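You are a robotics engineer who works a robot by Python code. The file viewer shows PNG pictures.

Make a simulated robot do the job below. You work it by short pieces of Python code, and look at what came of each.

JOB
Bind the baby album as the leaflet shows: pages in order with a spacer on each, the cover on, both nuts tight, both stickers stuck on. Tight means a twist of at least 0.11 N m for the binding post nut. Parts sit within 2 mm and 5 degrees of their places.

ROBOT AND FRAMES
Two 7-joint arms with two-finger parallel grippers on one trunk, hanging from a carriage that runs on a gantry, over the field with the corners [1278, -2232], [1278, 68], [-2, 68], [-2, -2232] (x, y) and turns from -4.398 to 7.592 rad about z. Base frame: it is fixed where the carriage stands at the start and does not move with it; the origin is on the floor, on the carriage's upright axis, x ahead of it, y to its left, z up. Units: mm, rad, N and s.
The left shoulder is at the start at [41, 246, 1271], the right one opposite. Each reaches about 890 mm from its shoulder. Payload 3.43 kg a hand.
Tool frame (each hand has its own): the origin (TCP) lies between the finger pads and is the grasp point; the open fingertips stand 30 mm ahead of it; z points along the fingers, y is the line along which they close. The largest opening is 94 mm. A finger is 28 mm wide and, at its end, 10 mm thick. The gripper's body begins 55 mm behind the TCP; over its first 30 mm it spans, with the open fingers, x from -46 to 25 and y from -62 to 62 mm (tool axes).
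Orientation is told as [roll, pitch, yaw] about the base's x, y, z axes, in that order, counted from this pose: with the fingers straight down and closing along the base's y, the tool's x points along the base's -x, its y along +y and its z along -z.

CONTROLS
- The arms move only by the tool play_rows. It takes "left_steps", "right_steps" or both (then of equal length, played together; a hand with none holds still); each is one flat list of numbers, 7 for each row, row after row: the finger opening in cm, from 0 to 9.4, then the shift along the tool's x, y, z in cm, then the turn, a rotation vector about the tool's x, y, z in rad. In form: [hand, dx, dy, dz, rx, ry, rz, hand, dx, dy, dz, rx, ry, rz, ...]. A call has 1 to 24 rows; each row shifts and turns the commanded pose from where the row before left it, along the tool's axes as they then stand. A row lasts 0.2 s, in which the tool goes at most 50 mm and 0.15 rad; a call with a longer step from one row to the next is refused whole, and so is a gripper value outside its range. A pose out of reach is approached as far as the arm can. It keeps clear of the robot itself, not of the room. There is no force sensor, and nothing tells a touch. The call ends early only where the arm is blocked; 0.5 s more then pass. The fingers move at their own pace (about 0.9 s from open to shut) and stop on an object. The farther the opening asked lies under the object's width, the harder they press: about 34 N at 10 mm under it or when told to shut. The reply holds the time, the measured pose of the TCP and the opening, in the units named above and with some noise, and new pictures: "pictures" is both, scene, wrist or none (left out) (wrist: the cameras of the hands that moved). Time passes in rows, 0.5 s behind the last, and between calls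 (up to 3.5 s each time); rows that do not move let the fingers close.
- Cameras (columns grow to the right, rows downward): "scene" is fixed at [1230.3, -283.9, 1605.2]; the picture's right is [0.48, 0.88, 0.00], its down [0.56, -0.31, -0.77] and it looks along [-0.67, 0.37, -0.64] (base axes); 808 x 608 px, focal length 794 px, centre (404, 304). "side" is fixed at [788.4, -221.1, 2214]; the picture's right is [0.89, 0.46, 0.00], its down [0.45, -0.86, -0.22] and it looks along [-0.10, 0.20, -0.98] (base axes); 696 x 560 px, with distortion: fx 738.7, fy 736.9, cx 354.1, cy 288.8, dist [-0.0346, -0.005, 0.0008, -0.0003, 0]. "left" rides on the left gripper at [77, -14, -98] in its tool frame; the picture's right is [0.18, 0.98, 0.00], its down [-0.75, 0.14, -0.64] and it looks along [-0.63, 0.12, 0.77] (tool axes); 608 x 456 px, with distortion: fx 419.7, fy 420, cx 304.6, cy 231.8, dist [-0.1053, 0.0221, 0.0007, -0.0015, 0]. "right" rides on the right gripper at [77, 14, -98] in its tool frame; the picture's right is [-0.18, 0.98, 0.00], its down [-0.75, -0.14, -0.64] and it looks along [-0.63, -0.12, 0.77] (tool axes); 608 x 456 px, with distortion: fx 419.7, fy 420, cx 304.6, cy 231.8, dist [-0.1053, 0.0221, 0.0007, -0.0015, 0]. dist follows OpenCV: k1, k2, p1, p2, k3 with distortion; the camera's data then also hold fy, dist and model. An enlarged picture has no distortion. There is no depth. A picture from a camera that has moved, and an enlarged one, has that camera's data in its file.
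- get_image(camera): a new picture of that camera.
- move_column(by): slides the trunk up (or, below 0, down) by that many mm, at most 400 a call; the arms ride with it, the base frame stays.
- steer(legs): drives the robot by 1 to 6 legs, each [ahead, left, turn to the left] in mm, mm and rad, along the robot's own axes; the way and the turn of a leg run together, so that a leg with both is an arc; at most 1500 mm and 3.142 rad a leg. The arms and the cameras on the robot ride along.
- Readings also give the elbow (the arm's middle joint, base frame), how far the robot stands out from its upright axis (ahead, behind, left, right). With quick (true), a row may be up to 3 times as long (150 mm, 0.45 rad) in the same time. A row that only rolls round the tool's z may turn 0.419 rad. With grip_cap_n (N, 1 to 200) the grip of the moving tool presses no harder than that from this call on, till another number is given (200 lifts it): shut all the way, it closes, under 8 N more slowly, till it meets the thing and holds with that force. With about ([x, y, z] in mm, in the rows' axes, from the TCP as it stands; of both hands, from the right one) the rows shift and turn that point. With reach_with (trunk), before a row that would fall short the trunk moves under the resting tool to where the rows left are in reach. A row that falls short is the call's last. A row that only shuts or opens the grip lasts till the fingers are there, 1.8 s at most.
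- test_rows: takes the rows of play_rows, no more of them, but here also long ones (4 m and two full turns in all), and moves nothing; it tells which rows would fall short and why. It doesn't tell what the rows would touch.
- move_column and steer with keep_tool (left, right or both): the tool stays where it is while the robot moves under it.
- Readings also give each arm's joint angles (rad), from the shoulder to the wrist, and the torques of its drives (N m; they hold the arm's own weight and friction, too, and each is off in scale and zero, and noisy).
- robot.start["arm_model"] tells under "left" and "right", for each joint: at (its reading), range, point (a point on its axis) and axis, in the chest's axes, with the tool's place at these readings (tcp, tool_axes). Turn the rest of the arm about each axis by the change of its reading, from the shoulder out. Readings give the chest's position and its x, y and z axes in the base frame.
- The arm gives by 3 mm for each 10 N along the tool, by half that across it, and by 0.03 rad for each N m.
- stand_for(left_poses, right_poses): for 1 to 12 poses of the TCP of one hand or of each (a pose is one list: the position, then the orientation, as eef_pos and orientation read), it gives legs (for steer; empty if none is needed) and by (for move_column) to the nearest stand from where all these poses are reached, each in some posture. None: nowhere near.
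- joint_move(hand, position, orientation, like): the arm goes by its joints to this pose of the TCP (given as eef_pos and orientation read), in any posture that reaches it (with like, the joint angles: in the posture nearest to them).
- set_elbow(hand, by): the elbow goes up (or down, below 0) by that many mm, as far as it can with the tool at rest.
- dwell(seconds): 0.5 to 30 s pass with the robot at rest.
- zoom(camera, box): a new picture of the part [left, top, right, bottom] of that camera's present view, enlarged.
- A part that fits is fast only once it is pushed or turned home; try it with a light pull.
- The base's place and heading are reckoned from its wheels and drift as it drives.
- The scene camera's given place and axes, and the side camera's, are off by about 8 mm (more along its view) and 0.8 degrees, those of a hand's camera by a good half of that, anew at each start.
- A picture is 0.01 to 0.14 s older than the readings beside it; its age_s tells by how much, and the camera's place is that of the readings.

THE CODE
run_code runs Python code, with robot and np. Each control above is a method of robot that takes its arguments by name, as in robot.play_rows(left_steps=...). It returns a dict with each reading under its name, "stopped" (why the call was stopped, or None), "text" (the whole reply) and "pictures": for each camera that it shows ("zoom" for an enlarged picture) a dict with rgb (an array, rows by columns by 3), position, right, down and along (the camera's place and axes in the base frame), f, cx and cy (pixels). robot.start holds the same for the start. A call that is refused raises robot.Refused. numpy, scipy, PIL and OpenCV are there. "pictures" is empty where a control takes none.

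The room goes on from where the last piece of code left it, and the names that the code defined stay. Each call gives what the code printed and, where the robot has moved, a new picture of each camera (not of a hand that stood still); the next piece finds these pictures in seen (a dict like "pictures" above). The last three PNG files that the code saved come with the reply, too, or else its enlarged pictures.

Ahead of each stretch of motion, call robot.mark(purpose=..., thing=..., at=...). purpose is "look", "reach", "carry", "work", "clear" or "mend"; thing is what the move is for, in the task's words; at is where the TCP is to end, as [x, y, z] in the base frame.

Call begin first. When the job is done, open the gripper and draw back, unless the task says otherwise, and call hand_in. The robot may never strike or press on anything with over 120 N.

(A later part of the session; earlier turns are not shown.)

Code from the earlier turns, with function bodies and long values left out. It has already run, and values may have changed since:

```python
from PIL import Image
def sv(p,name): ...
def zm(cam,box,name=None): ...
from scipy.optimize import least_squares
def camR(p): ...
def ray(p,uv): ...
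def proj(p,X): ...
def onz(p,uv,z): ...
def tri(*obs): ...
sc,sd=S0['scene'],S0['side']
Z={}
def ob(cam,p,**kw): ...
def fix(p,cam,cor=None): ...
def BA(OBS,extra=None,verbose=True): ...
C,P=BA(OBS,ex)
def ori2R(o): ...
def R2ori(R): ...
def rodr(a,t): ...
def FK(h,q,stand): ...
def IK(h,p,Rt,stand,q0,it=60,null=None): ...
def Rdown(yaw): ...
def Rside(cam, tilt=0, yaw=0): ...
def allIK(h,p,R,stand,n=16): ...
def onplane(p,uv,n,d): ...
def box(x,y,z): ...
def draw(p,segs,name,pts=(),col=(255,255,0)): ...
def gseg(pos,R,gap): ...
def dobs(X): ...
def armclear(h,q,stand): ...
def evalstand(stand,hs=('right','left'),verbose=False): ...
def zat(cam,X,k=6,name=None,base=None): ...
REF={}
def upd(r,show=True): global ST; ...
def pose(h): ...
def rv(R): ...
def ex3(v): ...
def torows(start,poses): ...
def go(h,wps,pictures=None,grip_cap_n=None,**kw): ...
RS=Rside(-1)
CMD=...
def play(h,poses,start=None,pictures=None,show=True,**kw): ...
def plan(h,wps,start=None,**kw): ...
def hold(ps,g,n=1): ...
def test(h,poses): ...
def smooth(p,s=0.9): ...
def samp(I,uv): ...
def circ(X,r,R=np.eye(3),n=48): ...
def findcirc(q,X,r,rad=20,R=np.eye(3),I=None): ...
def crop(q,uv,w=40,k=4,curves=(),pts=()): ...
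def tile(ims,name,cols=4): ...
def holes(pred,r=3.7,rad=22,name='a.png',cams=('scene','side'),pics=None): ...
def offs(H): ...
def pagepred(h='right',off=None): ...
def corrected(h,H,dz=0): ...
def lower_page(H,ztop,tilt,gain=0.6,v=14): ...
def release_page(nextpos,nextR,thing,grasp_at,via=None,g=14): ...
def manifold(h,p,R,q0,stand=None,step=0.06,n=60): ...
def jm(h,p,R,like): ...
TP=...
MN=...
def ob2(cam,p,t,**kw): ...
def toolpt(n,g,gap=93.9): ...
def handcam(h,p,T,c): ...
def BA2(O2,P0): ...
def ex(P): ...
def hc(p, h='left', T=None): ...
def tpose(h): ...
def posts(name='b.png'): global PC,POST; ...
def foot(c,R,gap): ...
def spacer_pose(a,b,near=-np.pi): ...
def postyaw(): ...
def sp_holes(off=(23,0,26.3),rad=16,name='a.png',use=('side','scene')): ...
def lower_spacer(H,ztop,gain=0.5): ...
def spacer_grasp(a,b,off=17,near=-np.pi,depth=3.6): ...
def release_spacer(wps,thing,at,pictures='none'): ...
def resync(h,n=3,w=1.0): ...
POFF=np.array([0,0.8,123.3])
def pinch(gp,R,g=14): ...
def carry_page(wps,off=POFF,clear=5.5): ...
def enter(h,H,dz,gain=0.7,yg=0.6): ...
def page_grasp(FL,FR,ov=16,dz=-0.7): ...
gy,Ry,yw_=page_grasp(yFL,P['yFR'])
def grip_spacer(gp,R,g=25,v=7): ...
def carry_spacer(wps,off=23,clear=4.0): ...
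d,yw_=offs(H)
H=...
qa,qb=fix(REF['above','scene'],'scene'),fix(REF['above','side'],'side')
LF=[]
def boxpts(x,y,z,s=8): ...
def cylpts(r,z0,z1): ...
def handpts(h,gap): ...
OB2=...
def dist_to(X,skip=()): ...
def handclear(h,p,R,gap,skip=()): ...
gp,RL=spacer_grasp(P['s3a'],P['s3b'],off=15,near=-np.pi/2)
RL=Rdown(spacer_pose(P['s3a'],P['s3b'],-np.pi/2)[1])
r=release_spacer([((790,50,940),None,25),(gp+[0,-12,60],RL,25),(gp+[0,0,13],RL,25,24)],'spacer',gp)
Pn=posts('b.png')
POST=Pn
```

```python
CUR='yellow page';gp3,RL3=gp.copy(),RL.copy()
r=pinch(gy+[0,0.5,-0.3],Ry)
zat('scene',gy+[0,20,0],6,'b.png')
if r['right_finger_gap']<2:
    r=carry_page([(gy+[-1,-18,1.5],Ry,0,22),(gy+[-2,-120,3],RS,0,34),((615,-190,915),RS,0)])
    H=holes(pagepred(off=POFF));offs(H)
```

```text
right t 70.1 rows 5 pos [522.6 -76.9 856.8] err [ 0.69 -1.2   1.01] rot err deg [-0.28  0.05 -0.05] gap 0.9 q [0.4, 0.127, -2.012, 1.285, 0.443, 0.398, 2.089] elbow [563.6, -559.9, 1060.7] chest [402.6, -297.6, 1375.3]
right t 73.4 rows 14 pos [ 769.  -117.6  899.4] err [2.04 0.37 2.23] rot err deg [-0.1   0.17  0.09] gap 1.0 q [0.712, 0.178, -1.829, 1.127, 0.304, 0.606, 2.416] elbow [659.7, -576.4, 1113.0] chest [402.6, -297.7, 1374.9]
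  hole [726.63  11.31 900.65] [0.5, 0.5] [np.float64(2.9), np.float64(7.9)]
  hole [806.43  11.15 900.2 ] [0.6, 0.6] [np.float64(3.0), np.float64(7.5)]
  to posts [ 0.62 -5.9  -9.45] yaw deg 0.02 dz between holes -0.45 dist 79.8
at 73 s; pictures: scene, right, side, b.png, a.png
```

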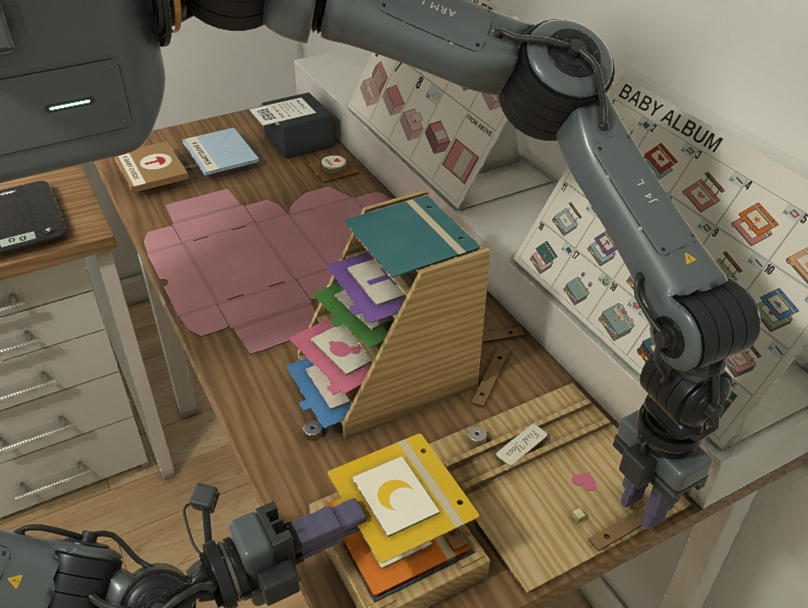

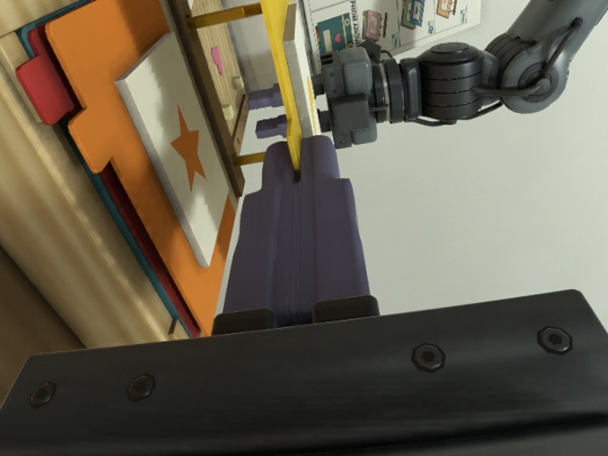

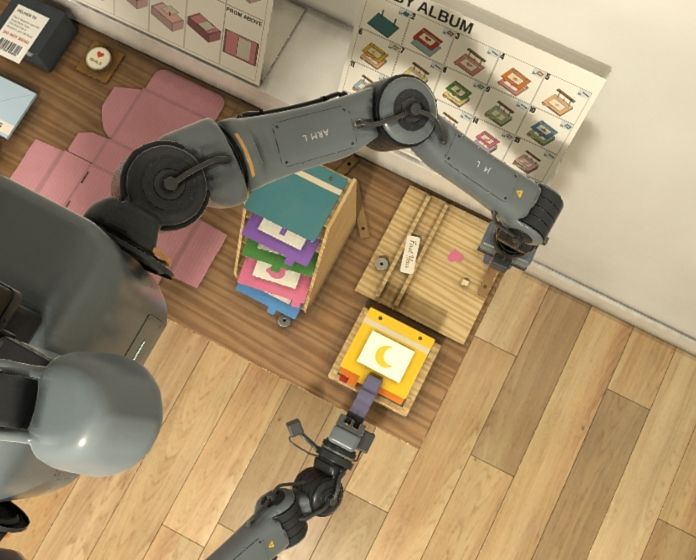

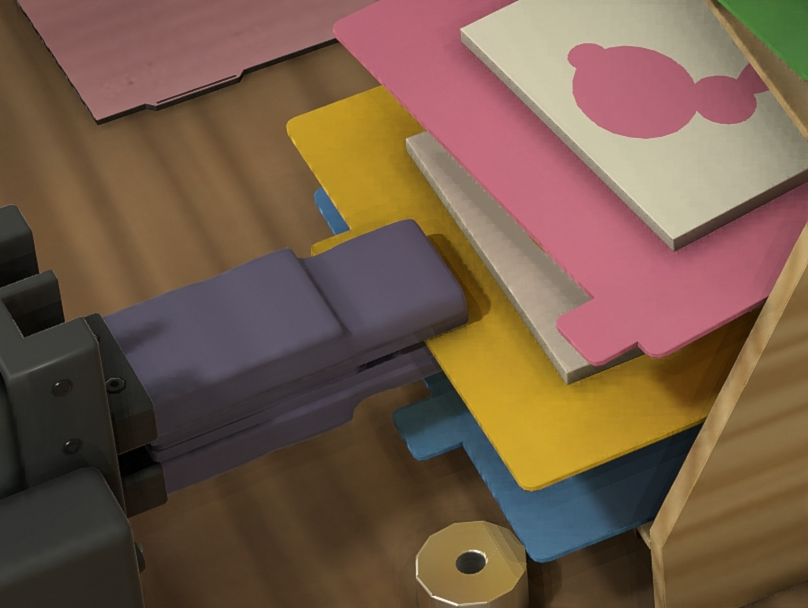

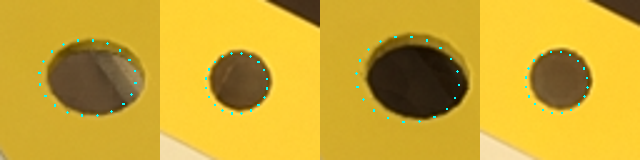

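```python
H=holes(H,rad=14);offs(H)
off=(H.mean(0)-CMD['right'][0])@CMD['right'][1];print(off)
zat('side',(766,-70,900),6,'b.png');zm('right',[220,80,380,220],'c.png')
```

```text
hole [726.83  11.83 900.65] [0.0, 0.0] [np.float64(6.1), np.float64(7.9)]
  hole [806.64  11.73 900.46] [0.1, 0.1] [np.float64(7.4), np.float64(7.5)]
  to posts [ 0.42 -6.45 -9.59] yaw deg -0.02 dz between holes -0.19 dist 79.81
[  0.43   3.39 129.75]
at 73 s; pictures: a.png, b.png, c.png
```

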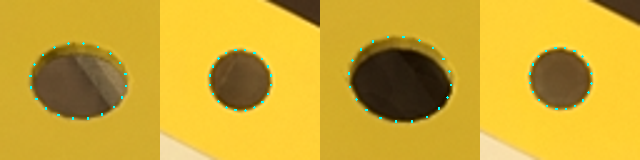

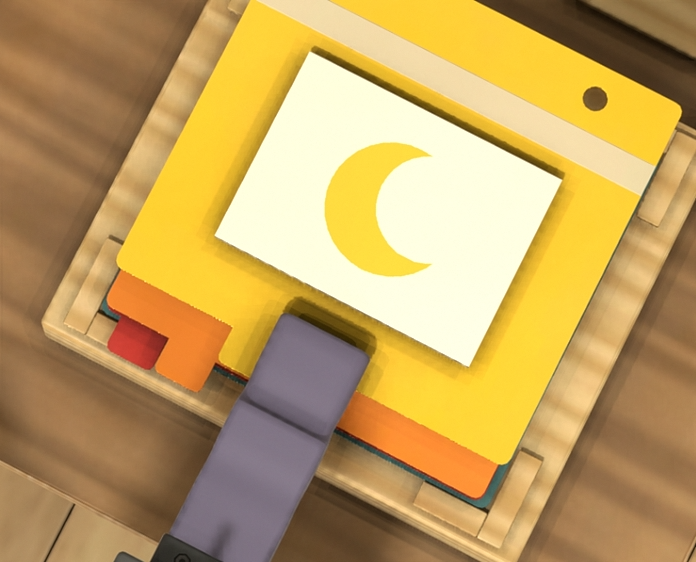

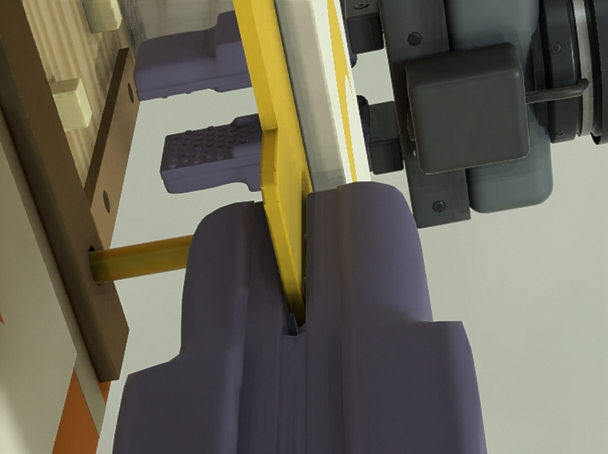

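```python
def enter(h,H,ztop,lead=None,yg=0.6,res=0.3):
    # the part of the offset under 1.3 mm is taken as partly noise
    d,yaw=offs(H);d=np.array([d[0],d[1],0]);n=np.linalg.norm(d);d=d*(1-res*min(1,1.3/max(n,1e-6)))
    p,R=CMD[h];c=H.mean(0);Rz=rodr([0,0,1],yaw*yg);p2=c+Rz@(p-c)+d;R2=Rz@R;dz=ztop-c[2]
    ps=[((p+p2)/2+[0,0,dz*0.08],R2,0),(p2+[0,0,dz*0.2],R2,0),(p2+[0,0,dz*0.35],R2,0)] if n>2 else [(p2+[0,0,dz*0.15],R2,0),(p2+[0,0,dz*0.36],R2,0)]
    ps+=[(p2+[0,0,dz*u],R2,0) for u in (0.58,0.8,1)]
    return play(h,ps,pictures='none')
r=enter('right',H,887.5)
H=holes(pagepred(off=off),rad=12);d,_=offs(H)
```

```text
to posts [ 0.42 -6.45 -9.59] yaw deg -0.02 dz between holes -0.19 dist 79.81
right t 74.9 rows 6 pos [ 767.2 -122.8  885.8] err [-0.13  1.23  1.69] rot err deg [-0.1   0.17  0.1 ] gap 1.0 q [0.688, 0.166, -1.822, 1.077, 0.304, 0.644, 2.405] elbow [652.9, -571.5, 1106.4] chest [402.5, -297.6, 1374.9]
  hole [726.42   6.71 885.75] [0.0, 0.0] [np.float64(4.5), np.float64(7.9)]
  hole [806.28   6.34 886.68] [0.0, 0.0] [np.float64(4.5), np.float64(7.4)]
  to posts [ 0.8  -1.19  4.75] yaw deg 0.17 dz between holes 0.93 dist 79.87
at 75 s; pictures: scene, right, side, a.png
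```

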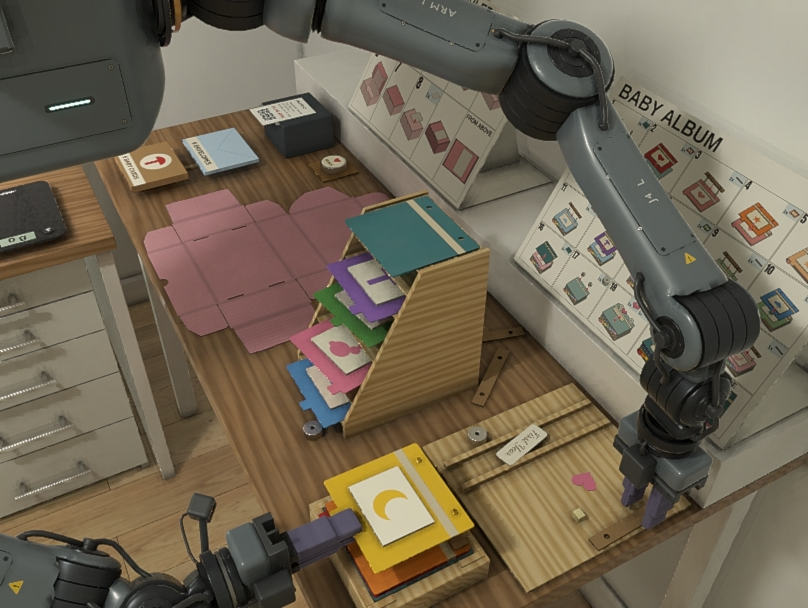

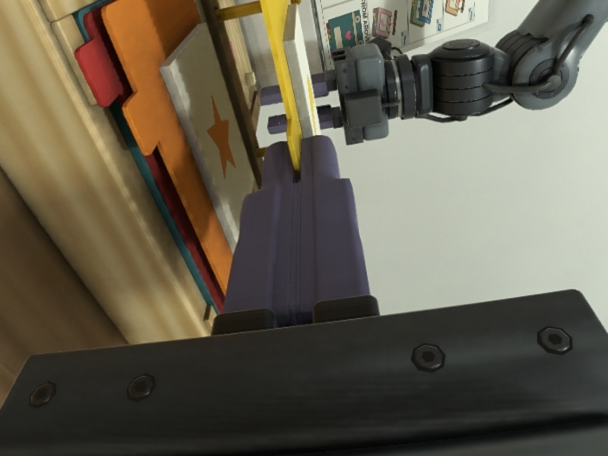

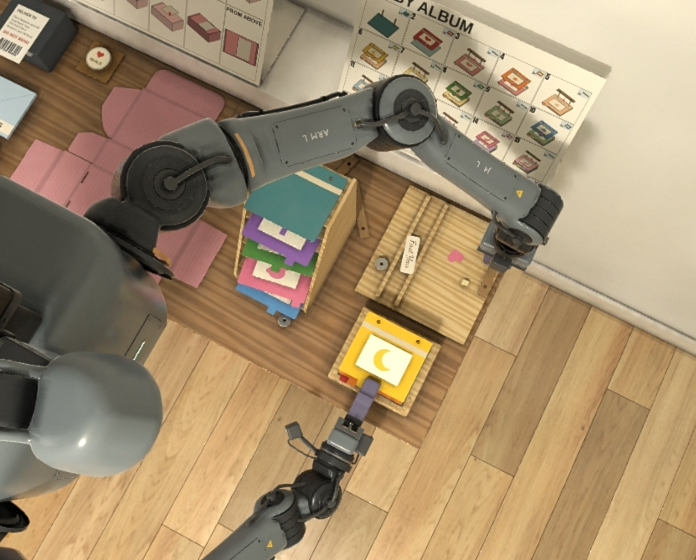

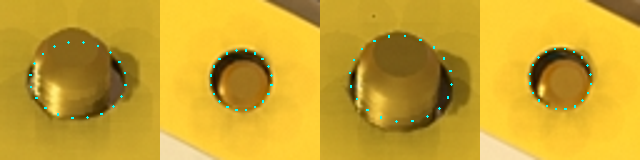

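```python
r=play('right',lower_page(H,852.5,np.radians(3.5)),pictures='none')
H=holes(pagepred(off=off),rad=10);offs(H)
if abs(H[:,2].mean()-852.5)<2.5:
    release_page(None,None,None,None)
    Rk=Rside(-1,0,np.radians(27));pk=np.array([538,-212,829.])
    ps=plan('right',[((670,-205,850),Rside(-1,0,np.radians(12)),46),(pk,Rk,46,30)],v=42,blend=25);print(test('right',ps));print(handclear('right',pk,Rk,46))
    robot.mark(purpose='look',thing='spacers under the page rack',at=[538,-212,829])
    r=play('right',ps,pictures='none')
    q=hc(robot.get_image(camera='right')['pictures']['right'],'right');u=proj(q,[(440,-27,800),(584,-27,800),(440,180,800),(584,180,821)]);print(u)
    zat('scene',(766,-40,850),4,'b.png')
```

```text
right t 76.4 rows 5 pos [ 767.  -123.2  859.6] err [-0.8   1.42  1.23] rot err deg [-0.04  0.18 -0.19] gap 1.0 q [0.674, 0.134, -1.829, 1.004, 0.272, 0.637, 2.388] elbow [648.6, -561.2, 1103.7] chest [402.6, -297.6, 1374.9]
  hole [727.17   6.46 852.77] [0.1, 0.1] [np.float64(5.3), np.float64(5.3)]
  hole [807.     6.02 852.64] [0.0, 0.0] [np.float64(5.5), np.float64(5.4)]
  to posts [ 0.07 -0.91 38.26] yaw deg 0.23 dz between holes -0.13 dist 79.84
right t 78.7 rows 7 pos [ 768.9 -168.3  861.4] err [ 1.1  -1.68  1.03] rot err deg [-0.21  0.24 -0.13] gap 5.1 q [0.702, 0.251, -1.866, 1.108, 0.312, 0.648, 2.407] elbow [651.9, -598.0, 1112.0] chest [403.4, -299.8, 1372.6]
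every row is in reach
{'tips': (18.9, 'table'), 'fingers': (47.4, 'table'), 'body': (83.7, 'table'), 'flange': (129.5, 'table'), 'camera': (174.8, 'table')}
right t 80.9 rows 9 pos [ 539.3 -212.1  832.5] err [ 1.3 -0.1  3.5] rot err deg [0.01 0.13 0.04] gap 45.8 q [0.679, 0.288, -2.189, 1.293, 0.234, 0.829, 2.143] elbow [637.9, -615.8, 1105.9] chest [404.1, -297.8, 1374.3]
[[259.8   41.45]
 [295.27 238.9 ]
 [292.34  79.9 ]
 [329.39 196.34]]
at 81 s; pictures: scene, right, side, a.png, b.png
```

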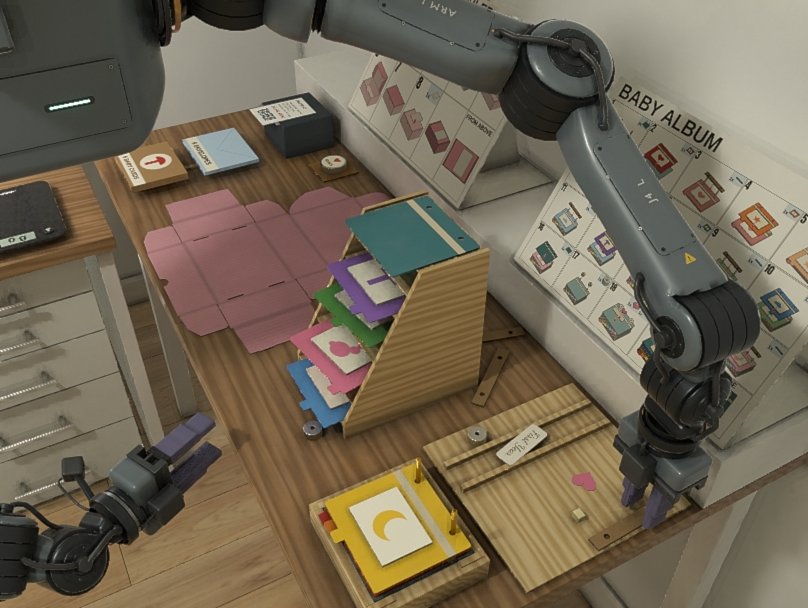

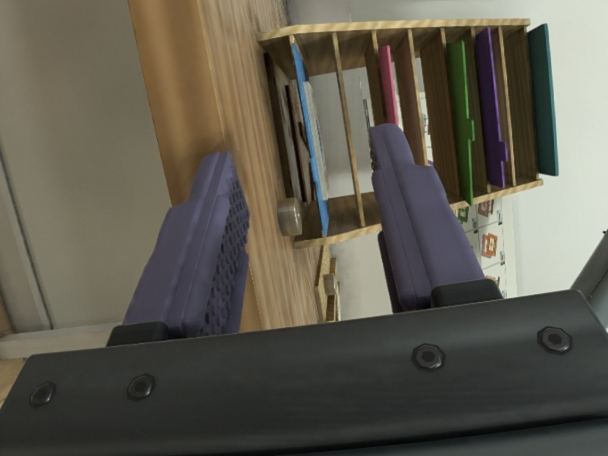

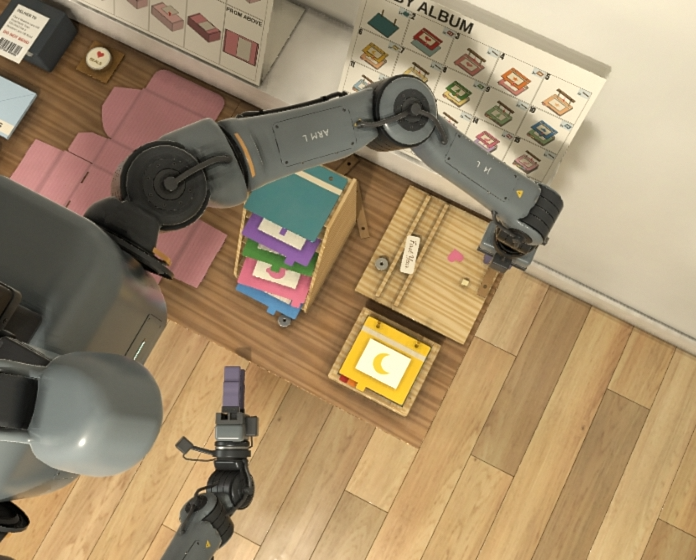

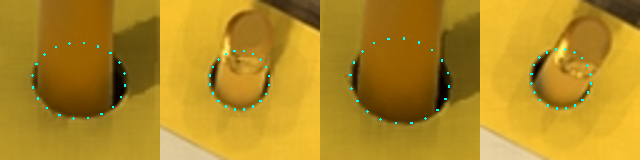

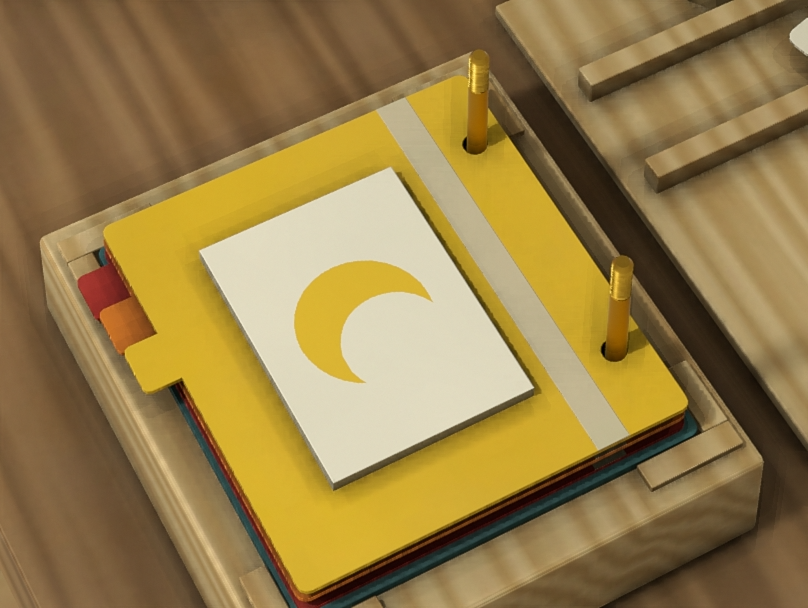

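```python
TP['right',5]=tpose('right')
def bright(p,name,g=0.6,k=1.0,rot=True):
    im=np.asarray(p['rgb'],float);im=np.clip(255*(k*im/255)**g,0,255).astype(np.uint8);Image.fromarray(im).save(name)
Z['ru3']=zm('right',[235,25,335,135]);bright(Z['ru3'],'a.png')
Z['ru4']=zm('right',[250,135,350,250]);bright(Z['ru4'],'b.png')
Z['ru5']=zm('right',[240,10,570,260],'c.png')
```

```text
at 81 s; pictures: a.png, b.png, c.png
```

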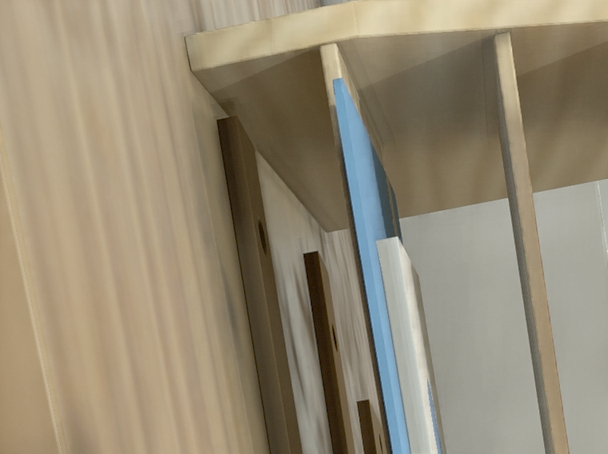

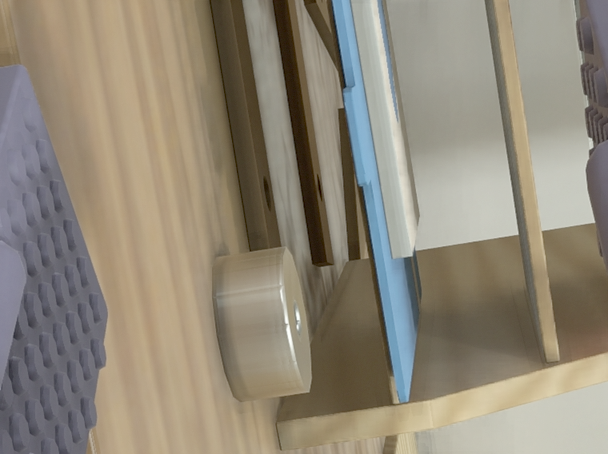

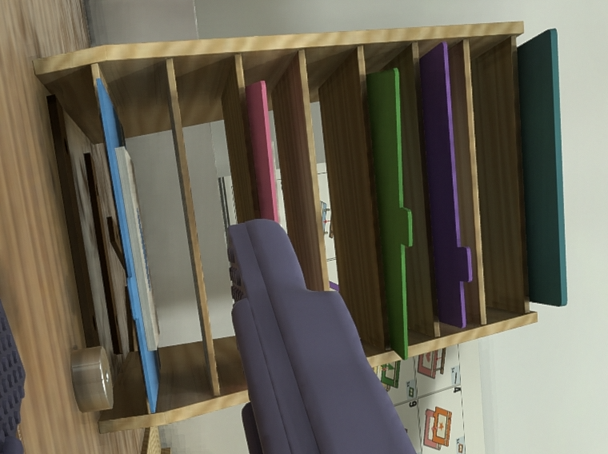

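```python
def refine_view(h,T,obs,sp=0.8,sr=0.004):
    # obs: (picture, uv, X or ('z',value)); returns a refined tool pose
    def res(e):
        T2=(T[0]+e[:3],ex3(e[3:])@T[1]);r=[(proj(hc(p,h,T2),X)-uv)/s for p,uv,X,s in obs]
        return np.r_[np.concatenate(r),e[:3]/sp,e[3:]/sr]
    s=least_squares(res,np.zeros(6));print('refine',s.x[:3],np.degrees(s.x[3:]),s.fun[:-6].round(1));return (T[0]+s.x[:3],ex3(s.x[3:])@T[1])
T5=TP['right',5]
for nm,k,uv in [('Lfo','ru3',(184,37)),('Lfi','ru3',(192,68)),('Lri','ru3',(329,232)),('Rfi','ru4',(278,421)),('Rfo','ru4',(281,449)),('Rri','ru4',(347,261))]:
    print(nm,onz(hc(Z[k],'right',T5),uv,799.4))
T5r=refine_view('right',T5,[(Z['ru4'],(281,449),np.array([590.3,-27.3,799.5]),3),(Z['ru3'],(184,37),np.array([433.8,-27.3,799.3]),3),(Z['ru4'],(297,319),P['nut2top'],3),(Z['ru3'],(329,232),np.array([438,180.5,799.2]),4),(Z['ru4'],(347,261),np.array([586,180.5,799.3]),4),(Z['ru5'],(557,29),P['covFL'],2),(Z['ru5'],(567,304),P['covFR'],2)])
q3,q4=hc(Z['ru3'],'right',T5r),hc(Z['ru4'],'right',T5r)
for nm,q,uv,z in [('Lfi',q3,(192,68),799.3),('Rfi',q4,(278,421),799.4),('6 hole L',q3,(263,238),803.3),('6 hole R',q4,(268,192),803.3),('6 FL bot',q3,(217,120),799.3),('7 hole L',q3,(335,336),803.3),('7 hole R',q4,(320,187),803.3),('7 FL bot',q3,(304,254),799.3),('7 FL top',q3,(314,252),803.3),('7 R bot',q4,(314,266),799.3),('7 R top',q4,(328,265),803.3),('B',q3,(357,402),799.3)]:
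    print(nm,onz(q,uv,z))
print('shelf0 front',onplane(q3,(321,45),(0,1,0),-27),onplane(q3,(335,43),(0,1,0),-27),onplane(q4,(392,404),(0,1,0),-27))
print('shelf0 at wall',onplane(q3,(321,45),(1,0,0),438),onplane(q3,(335,43),(1,0,0),438),'shelf1',onplane(q3,(495,35),(1,0,0),438),onplane(q3,(510,33),(1,0,0),438))
print('6 hole R tri',tri((q4,(268,192)),(hc(Z['ru1'],'right',TP['right',4]),(322,307))),'6 hole L tri',tri((q3,(263,238)),(hc(Z['ru1'],'right',TP['right',4]),(228,0))))
```

```text
Lfo [436.77 -37.51 799.4 ]
Lfi [441.1  -34.89 799.4 ]
Lri [441.43 169.52 799.4 ]
Rfi [584.01 -34.86 799.4 ]
Rfo [588.81 -37.41 799.4 ]
Rri [583.2  160.22 799.4 ]
refine [-0.09  0.19  1.26] [0.1  0.01 0.09] [-0.2 -0.9 -0.3  0.2  1.7  0.  -1.2 -0.8 -0.1  0.6  0.2  0.5  0.3  0.3]
Lfi [437.92 -23.52 799.3 ]
Rfi [586.04 -24.07 799.4 ]
6 hole L [464.28   1.48 803.3 ]
6 hole R [543.29  -8.62 803.3 ]
6 FL bot [442.88  -4.05 799.3 ]
7 hole L [474.57 113.55 803.3 ]
7 hole R [553.42  96.59 803.3 ]
7 FL bot [453.61 110.02 799.3 ]
7 FL top [455.52  96.12 803.3 ]
7 R bot [572.33  86.62 799.3 ]
7 R top [572.13  82.9  803.3 ]
B [488.05 190.49 799.3 ]
shelf0 front [439.37 -27.   822.68] [439.51 -27.   825.12] [585.34 -27.   822.08]
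shelf0 at wall [438.   -21.43 822.26] [438.   -20.84 824.71] shelf1 [438.    -3.74 852.89] [438.    -2.96 855.68]
6 hole R tri (array([543.14,  -9.86, 803.37]), [0.1, 0.1]) 6 hole L tri (array([466.02,  -7.35, 804.9 ]), [0.6, 0.6])
at 81 s; pictures: none, as the robot has not moved
```

```python
Z['ru6']=zm('right',[300,10,440,130]);bright(Z['ru6'],'a.png',0.7)
Z['ru7']=zm('right',[410,5,560,120]);bright(Z['ru7'],'b.png',0.7)
def shelfsegs(depth=100,y0=-23):
    s=[]
    for i in range(8): s+=[(np.array([438,y0+15*i,822.+30*i]),np.array([438,y0+15*i+depth,822.+30*i])),(np.array([438,y0+15*i+depth,822.+30*i]),np.array([586,y0+15*i+depth,822.+30*i]))]
    return s+[(np.array([438,181,799.]),np.array([438,181,1039.]))]
q=hc(Z['ru5'],'right',T5r);draw(q,shelfsegs(),'c.png')
```

```text
at 81 s; pictures: a.png, b.png, c.png
```

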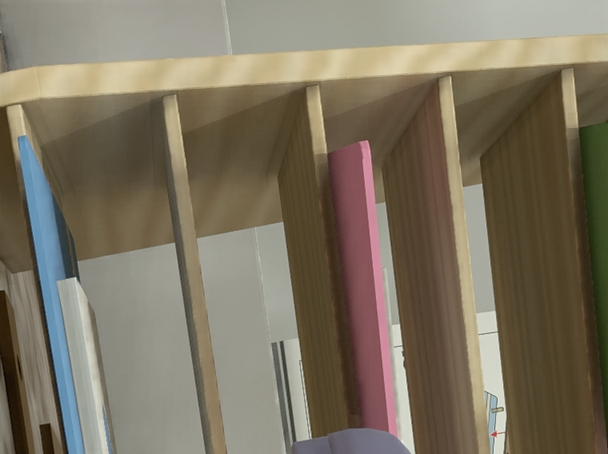

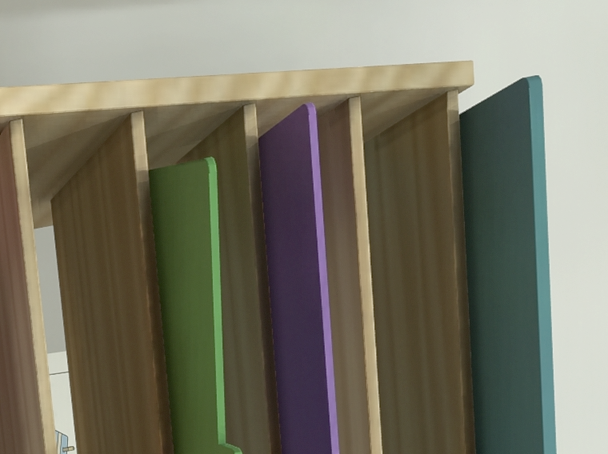

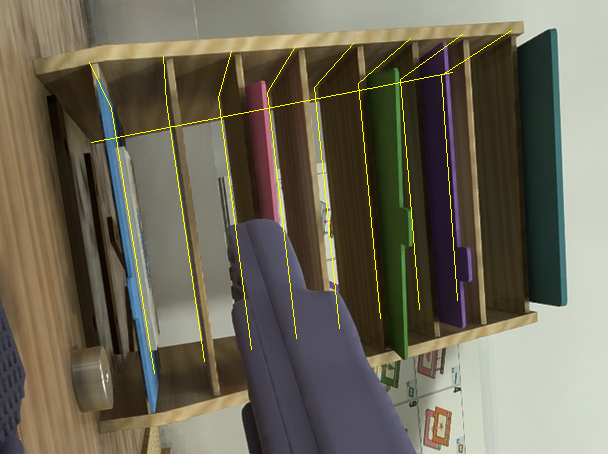

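```python
q6,q7=hc(Z['ru6'],'right',T5r),hc(Z['ru7'],'right',T5r)
for i,(q,f,r_) in {0:(q6,(9,107),None),1:(q6,(164,97),None),2:(q6,(307,87),(278,177)),3:(q6,(439,77),(383,167)),4:(q6,(561,69),(481,157)),5:(q7,(245,105),None),6:(q7,(349,97),None),7:(q7,(446,91),None)}.items():
    print(i,'front',onplane(q,f,(1,0,0),438),'rear',onplane(q,r_,(1,0,0),438) if r_ else None)
print('4 rear',onplane(q7,(51,202),(1,0,0),438))
print('wall rear edge',onplane(q6,(140,249),(1,0,0),438),onplane(q6,(470,185),(1,0,0),438))
# rear edges as lines: height known, so where does each line lie in y?
for i,uv in [(2,(305,440)),(4,(510,450))]: print(i,onz(q6,uv,823+30*i))
qs=fix(Z['sd_up'],'side')
for uv in [(262,38),(548,176),(150,218),(445,364)]: print('top shelf',onz(qs,uv,1035.5))
```

```text
0 front [438.   -20.31 822.48] rear None
1 front [438.    -3.48 853.09] rear None
2 front [438.    12.74 883.77] rear [438.   108.85 883.46]
3 front [438.    28.18 914.25] rear [438.   125.12 914.47]
4 front [438.    44.77 944.77] rear [438.   140.1  944.92]
5 front [438.    61.91 975.98] rear None
6 front [ 438.     77.06 1005.97] rear None
7 front [ 438.     94.02 1036.56] rear None
4 rear [438.   144.57 945.49]
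wall rear edge [438.   188.24 842.38] [438.   188.02 950.6 ]
2 [509.12 129.94 883.  ]
4 [522.41 133.42 943.  ]
top shelf [ 443.92  177.08 1035.5 ]
top shelf [ 580.57  177.54 1035.5 ]
top shelf [ 440.75   84.53 1035.5 ]
top shelf [ 580.48   84.6  1035.5 ]
at 81 s; pictures: none, as the robot has not moved
```

```python
for i in range(8): OB2['shelf%d'%i]=((438,-24.5+15.55*i,822+30.1*i),(586,69+15.55*i,825.3+30.1*i))
OB2['rackwallL']=((433,-27.5,799),(438.5,181,830));OB2['rackwallR']=((585.5,-27.5,799),(590.5,181,830))
for i in range(14):
    for nm,xx in (('L',(433,438.5)),('R',(585.5,590.5))): OB2['wall%s%d'%(nm,i)]=((xx[0],-27+8*i,830+15*i),(xx[1],181,845+15*i))
gg,Rg,yw_=page_grasp(P['grFL'],P['greenFR'],ov=9,dz=-0.9);print(gg,np.degrees(yw_))
robot.mark(purpose='reach',thing='green page',at=[float(x) for x in gg.round()])
ps=plan('right',[((540,-160,920),Rside(-1,0,np.radians(14)),14),(gg-Rg[:,2]*75,Rg,14),(gg-Rg[:,2]*36,Rg,14,25)],v=42,blend=25)
r=play('right',ps,pictures='none')
Pn=posts('b.png');POST=Pn;PC=POST.mean(0)
r=grip_spacer(gp3+[0.3,0,-0.8],RL3)
zat('scene',gp3-[0,0,15],6,'b.png')
if 15<r['left_finger_gap']<19:
    r=carry_spacer([(CMD['left'][0]+[0,-4,45],None,0,20)],off=25)
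    H=sp_holes(off=(25,0,26.3));offs(H)
    zm('left',[220,20,440,200],'c.png')
```

```text
[527.75 -17.37 945.98] 9.5034196078785
right t 83.0 rows 8 pos [535.3 -52.8 947.3] err [1.61 0.07 1.32] rot err deg [-0.27 -0.05  0.06] gap 13.3 q [0.634, 0.129, -2.042, 1.56, 0.328, 0.237, 2.182] elbow [631.7, -561.1, 1091.8] chest [404.0, -297.8, 1373.8]
  post [727.49   5.72 890.88] [0.1, 0.1] moved [ 0.19  0.32 -0.18]
  post [807.19   5.35 890.74] [0.0, 0.0] moved [ 0.19  0.08 -0.14]
left t 84.8 rows 5 pos [873.8 231.5 835.1] err [ 0.71 -0.58  1.3 ] rot err deg [-0.    0.06 -0.11] gap 17.2 q [1.044, 0.951, -1.648, 0.969, -0.981, 0.028, 0.079] elbow [638.8, 203.2, 1259.2] chest [404.1, -297.8, 1373.8]
every row is in reach
left t 88.9 rows 19 pos [781.4   3.9 926.3] err [-1.19 -0.77  0.9 ] rot err deg [-0.17 -0.17  0.35] gap 16.8 q [1.243, 1.031, -1.766, 1.934, -1.171, -0.321, -0.712] elbow [632.6, 219.2, 1305.4] chest [403.2, -298.9, 1374.3]
  holes [726.75   4.31 900.23] [806.75   4.47 900.23] vs robot [-0.32  0.21  0.73] yaw vs robot 0.03 res [-0.25 -0.17  0.07  0.2 ] [np.float64(6.2), np.float64(5.5)]
  to posts [ 0.59  1.15 -9.42] yaw deg -0.38 dz between holes 0.0 dist 80.0
at 89 s; pictures: scene, right, left, side, b.png, a.png, c.png
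```

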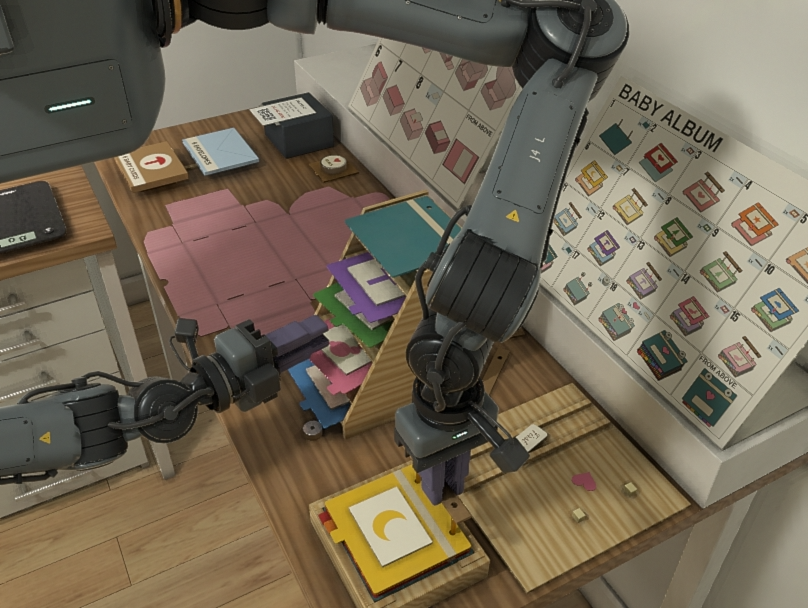

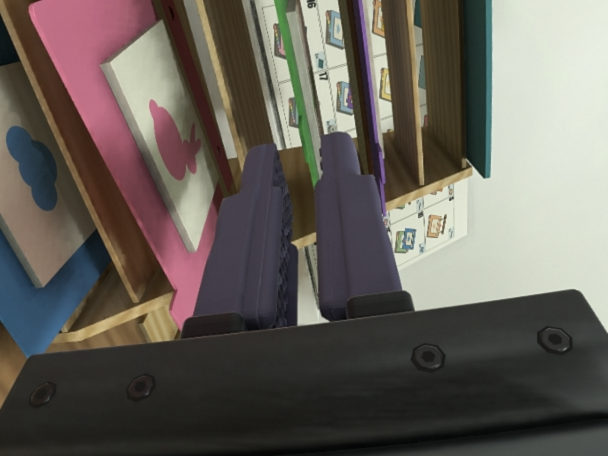

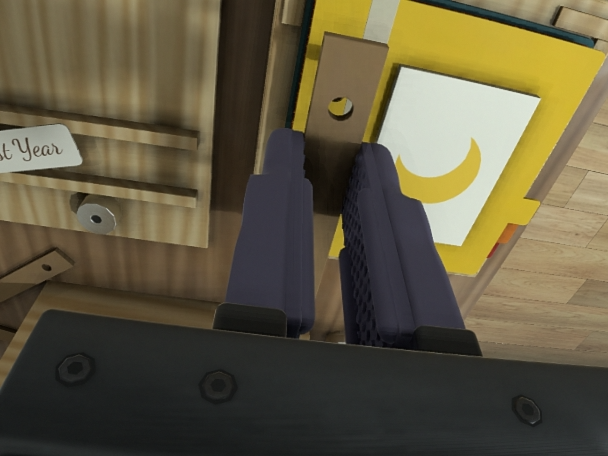

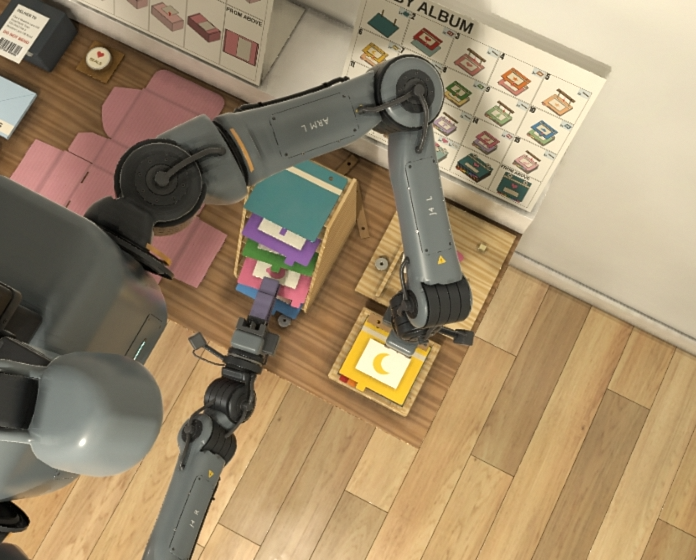

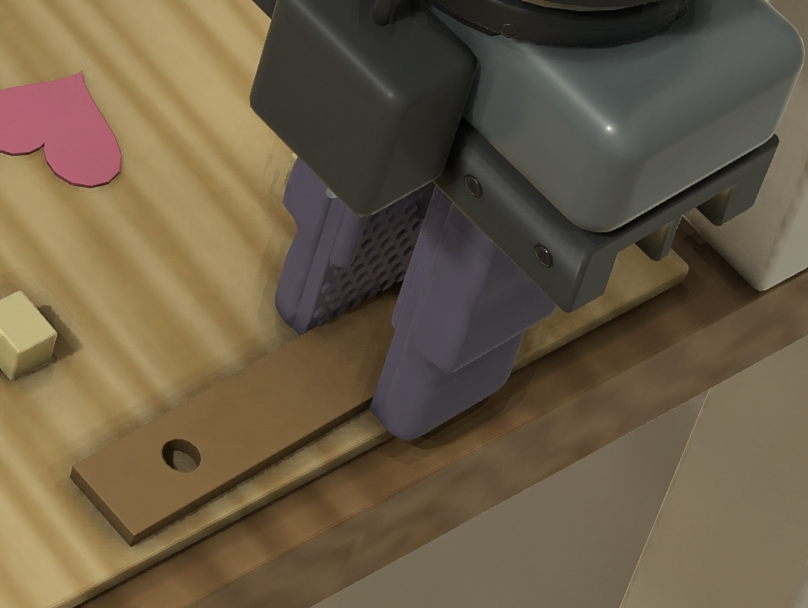

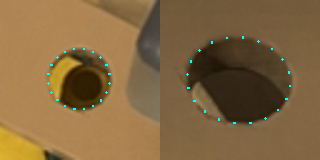

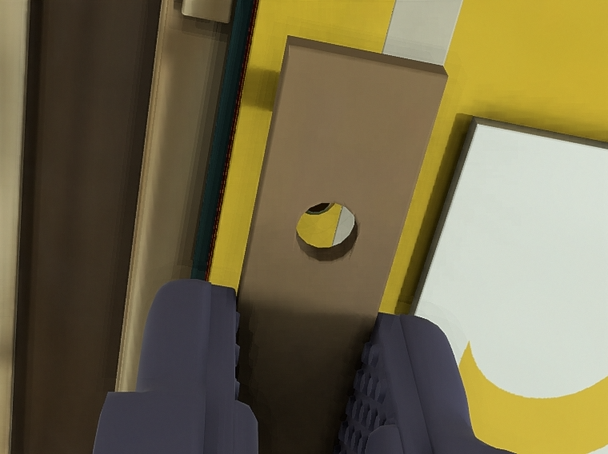

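```python
r=enter('left',H,890.8)
H=sp_holes(off=(25,0,26.3));d,yw_=offs(H)
if np.linalg.norm(d[:2])<1.5 and H[:,2].mean()<892.3:
    r=lower_spacer(H,854.1);H=sp_holes(off=(25,0,26.3));offs(H)
def cyl(c,a,r,l0,l1,n=20,m=2):
    u=np.cross(a,[0.3,0.5,0.81]);u/=np.linalg.norm(u);v=np.cross(a,u);t=np.arange(n)*2*np.pi/n
    return np.array([c+a*l+r*(np.cos(x)*u+np.sin(x)*v) for l in np.linspace(l0,l1,m) for x in t])
def stand_now(): c=ST['chest position'];return (c[0],c[1],-0.004,c[2])
x,R,Ps,As=FK('left',ST['left_joint angles'],stand_now());print(x,As[5],As[4])
segs=[]
for pts_ in [cyl(Ps[5],As[5],40,-45,45),cyl(Ps[4],As[4],42,-45,45),cyl(x,R[:,2],40,-150,-110)]:
    segs+=[(pts_[i],pts_[i+1]) for i in range(len(pts_)-1) if i!=19]
draw(fix(zat('scene',Ps[5],2.6),'scene'),segs,'b.png',[Ps[5]+As[5]*45]);draw(fix(zat('side',Ps[5],3.5),'side'),segs,'c.png',[Ps[5]+As[5]*45])
```

```text
to posts [ 0.59  1.15 -9.42] yaw deg -0.38 dz between holes 0.0 dist 80.0
left t 90.2 rows 5 pos [783.9   5.6 914.2] err [ 0.89  0.19 -1.77] rot err deg [-0.17 -0.06  0.05] gap 16.8 q [1.223, 1.023, -1.773, 1.909, -1.147, -0.33, -0.742] elbow [633.3, 221.4, 1298.7] chest [403.2, -298.8, 1374.3]
  holes [727.1    5.54 889.2 ] [807.09   4.93 889.2 ] vs robot [-1.38 -0.31  0.43] yaw vs robot 0.0 res [-0.16 -0.09  0.06  0.12] [np.float64(7.2), np.float64(7.0)]
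  to posts [0.25 0.3  1.61] yaw deg 0.17 dz between holes 0.0 dist 80.0
left t 91.5 rows 5 pos [784.1   5.2 879.9] err [ 0.97 -0.36 -0.97] rot err deg [-0.17 -0.06  0.05] gap 16.8 q [1.159, 0.986, -1.791, 1.826, -1.065, -0.353, -0.801] elbow [636.7, 212.8, 1283.1] chest [403.2, -298.9, 1374.3]
  holes [727.73   6.04 854.63] [807.73   5.58 854.63] vs robot [-0.91  0.4   0.56] yaw vs robot 0.1 res [-0.1  -0.23 -0.03  0.18] [np.float64(4.8), np.float64(4.9)]
  to posts [-0.39 -0.27 36.18] yaw deg 0.07 dz between holes 0.0 dist 80.0
[782.36   5.52 880.6 ] [-0.71  0.7  -0.  ] [-0.66 -0.67  0.35]
at 92 s; pictures: scene, left, side, a.png, b.png, c.png
```

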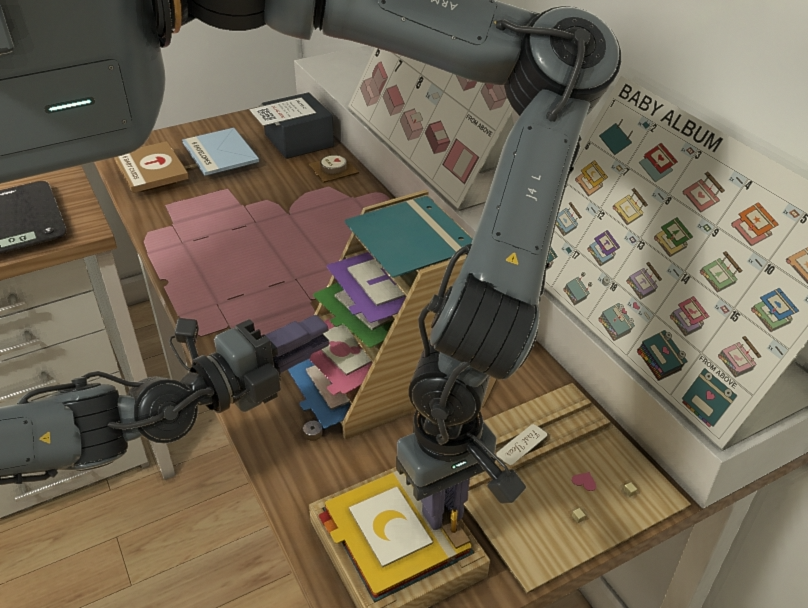

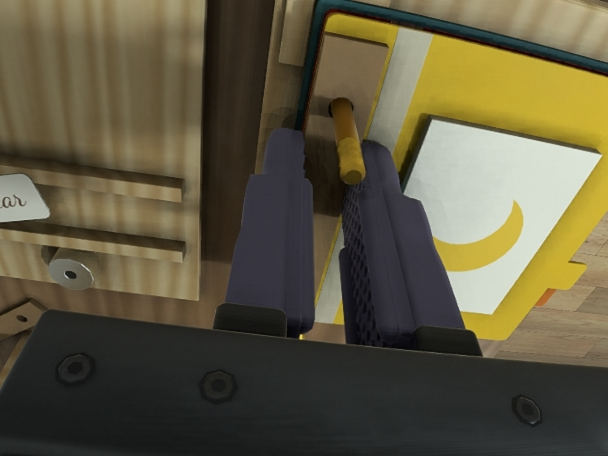

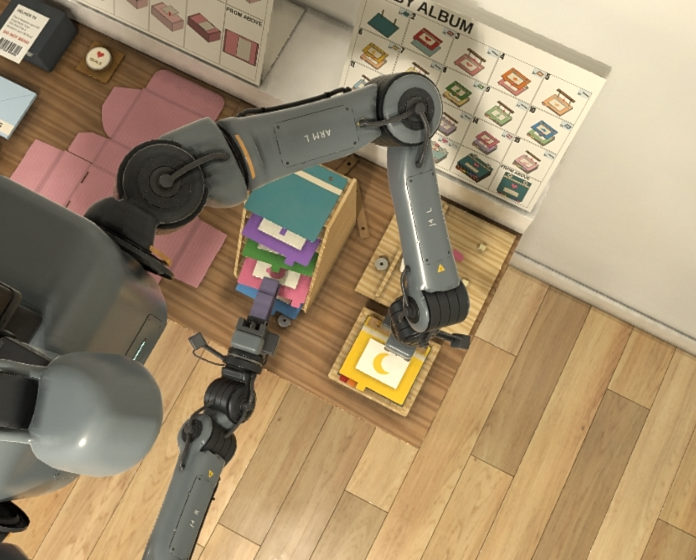

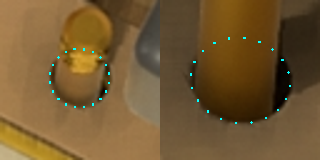

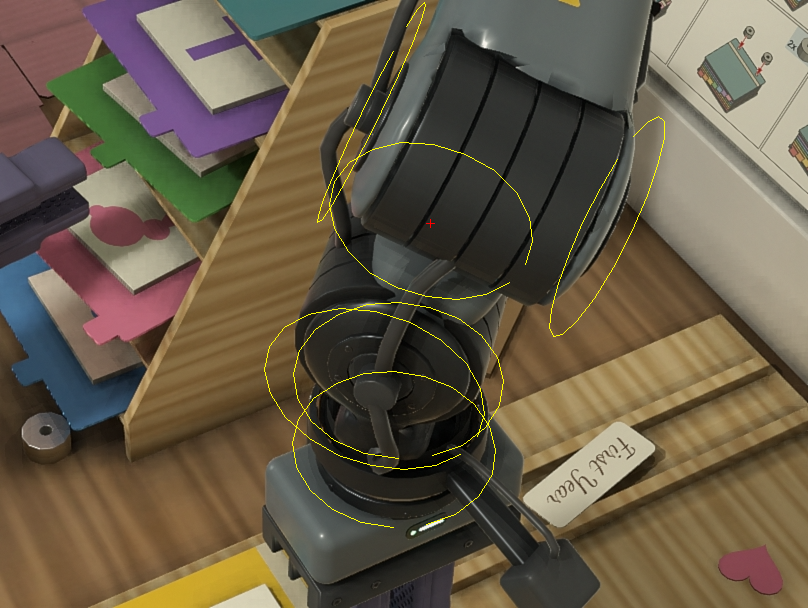

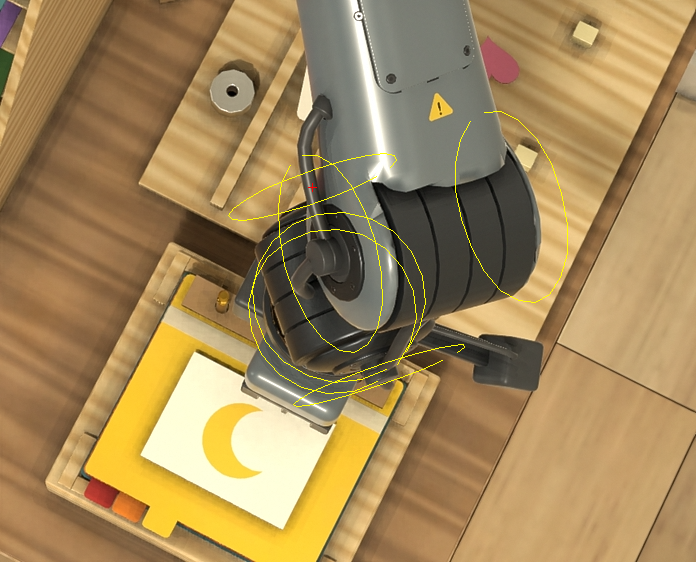

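```python
_hp=handpts
def handpts(h,gap):
    D=_hp(h,gap);D['flange']=cylpts(39,-150,-106);sy=-1 if h=='left' else 1
    D['bracket']=np.array([[x,sy*14*x/77+dy,z+dz] for x,z in zip(np.linspace(35,80,6),np.linspace(-122,-115,6)) for dy in(-7,7) for dz in (-6,6)]);return D
def armpts(h,q,stand):
    x,R,Ps,As=FK(h,q,stand);d=Ps[4]-Ps[3];L_=np.linalg.norm(d);d/=L_
    return {'j6':cyl(Ps[5],As[5],37,-45,36,m=4),'j5':cyl(Ps[4],As[4],39,-42,50,m=4),'fore':cyl(Ps[3],d,46,0,L_,n=12,m=8),'elbow':cyl(Ps[3],As[3],55,-55,55,n=12,m=3)}
def checkpath(h,ps,skip=(),verbose=False,q0=None,extra=None):
    q=np.array(ST[h+'_joint angles'] if q0 is None else q0,float);st=stand_now();best={};mm=9
    for i,(p,R,g) in enumerate(ps):
        q,e,m,Ps=IK(h,p,R,st,q,it=25);mm=min(mm,m if e<1 else -1)
        c=handclear(h,p,R,max(g,0),skip);c.update({k:dist_to(v,skip) for k,v in armpts(h,q,st).items()})
        if extra is not None: c['load']=dist_to(p+extra@R.T,skip)
        if verbose: print(i,p.round(),q,round(e,1),min(c.items(),key=lambda a:a[1][0]))
        for k,v in c.items():
            if k not in best or v[0]<best[k][0]: best[k]=(v[0],v[1],i)
    print('margin',round(mm,2),'q end',q,best);return q
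yA=spacer_pose(P['s4a'],P['s4b'],-0.9)[1];RA=Rdown(yA);cA=(P['s4a']+P['s4b'])/2;gA=cA+RA@[37,0,3.7-30];print(gA,yA,handclear('left',gA,RA,25))
p,R=CMD['left'];st_=(np.array([p[0],p[1],930.]),R)
wpsA=[((775,70,945),Rdown(-2.8),25),((700,225,915),Rdown(-1.75),25),((640,250,895),Rdown(-1.15),25),(gA+[4,6,48],RA,25),(gA+[0,0,14],RA,25,20)]
ps=plan('left',wpsA,start=st_,v=42,blend=25);print(len(ps));q=checkpath('left',ps);print(test('left',ps))
```

```text
[562.36 235.83 829.41] -0.90551269719099 {'tips': (-0.1, 'table'), 'fingers': (31.9, 'table'), 'body': (11.5, 'wallR3'), 'flange': (20.8, 'wallR7'), 'camera': (23.1, 'leaflet'), 'bracket': (44.3, 'leaflet')}
21
margin 0.28 q end [ 0.92  1.65 -2.04  1.87 -0.47 -0.22  0.74] {'tips': (13.9, 'table', 20), 'fingers': (39.4, 'ledge', 16), 'body': (11.5, 'wallR4', 20), 'flange': (20.8, 'wallR7', 20), 'camera': (30.1, 'leaflet', 20), 'bracket': (51.3, 'leaflet', 20), 'j6': (18.4, 'wallR13', 20), 'j5': (48.8, 'wallR13', 20), 'fore': (77.0, 'shelf7', 20), 'elbow': (151.2, 'wall', 18)}
every row is in reach
at 92 s; pictures: scene, side
```

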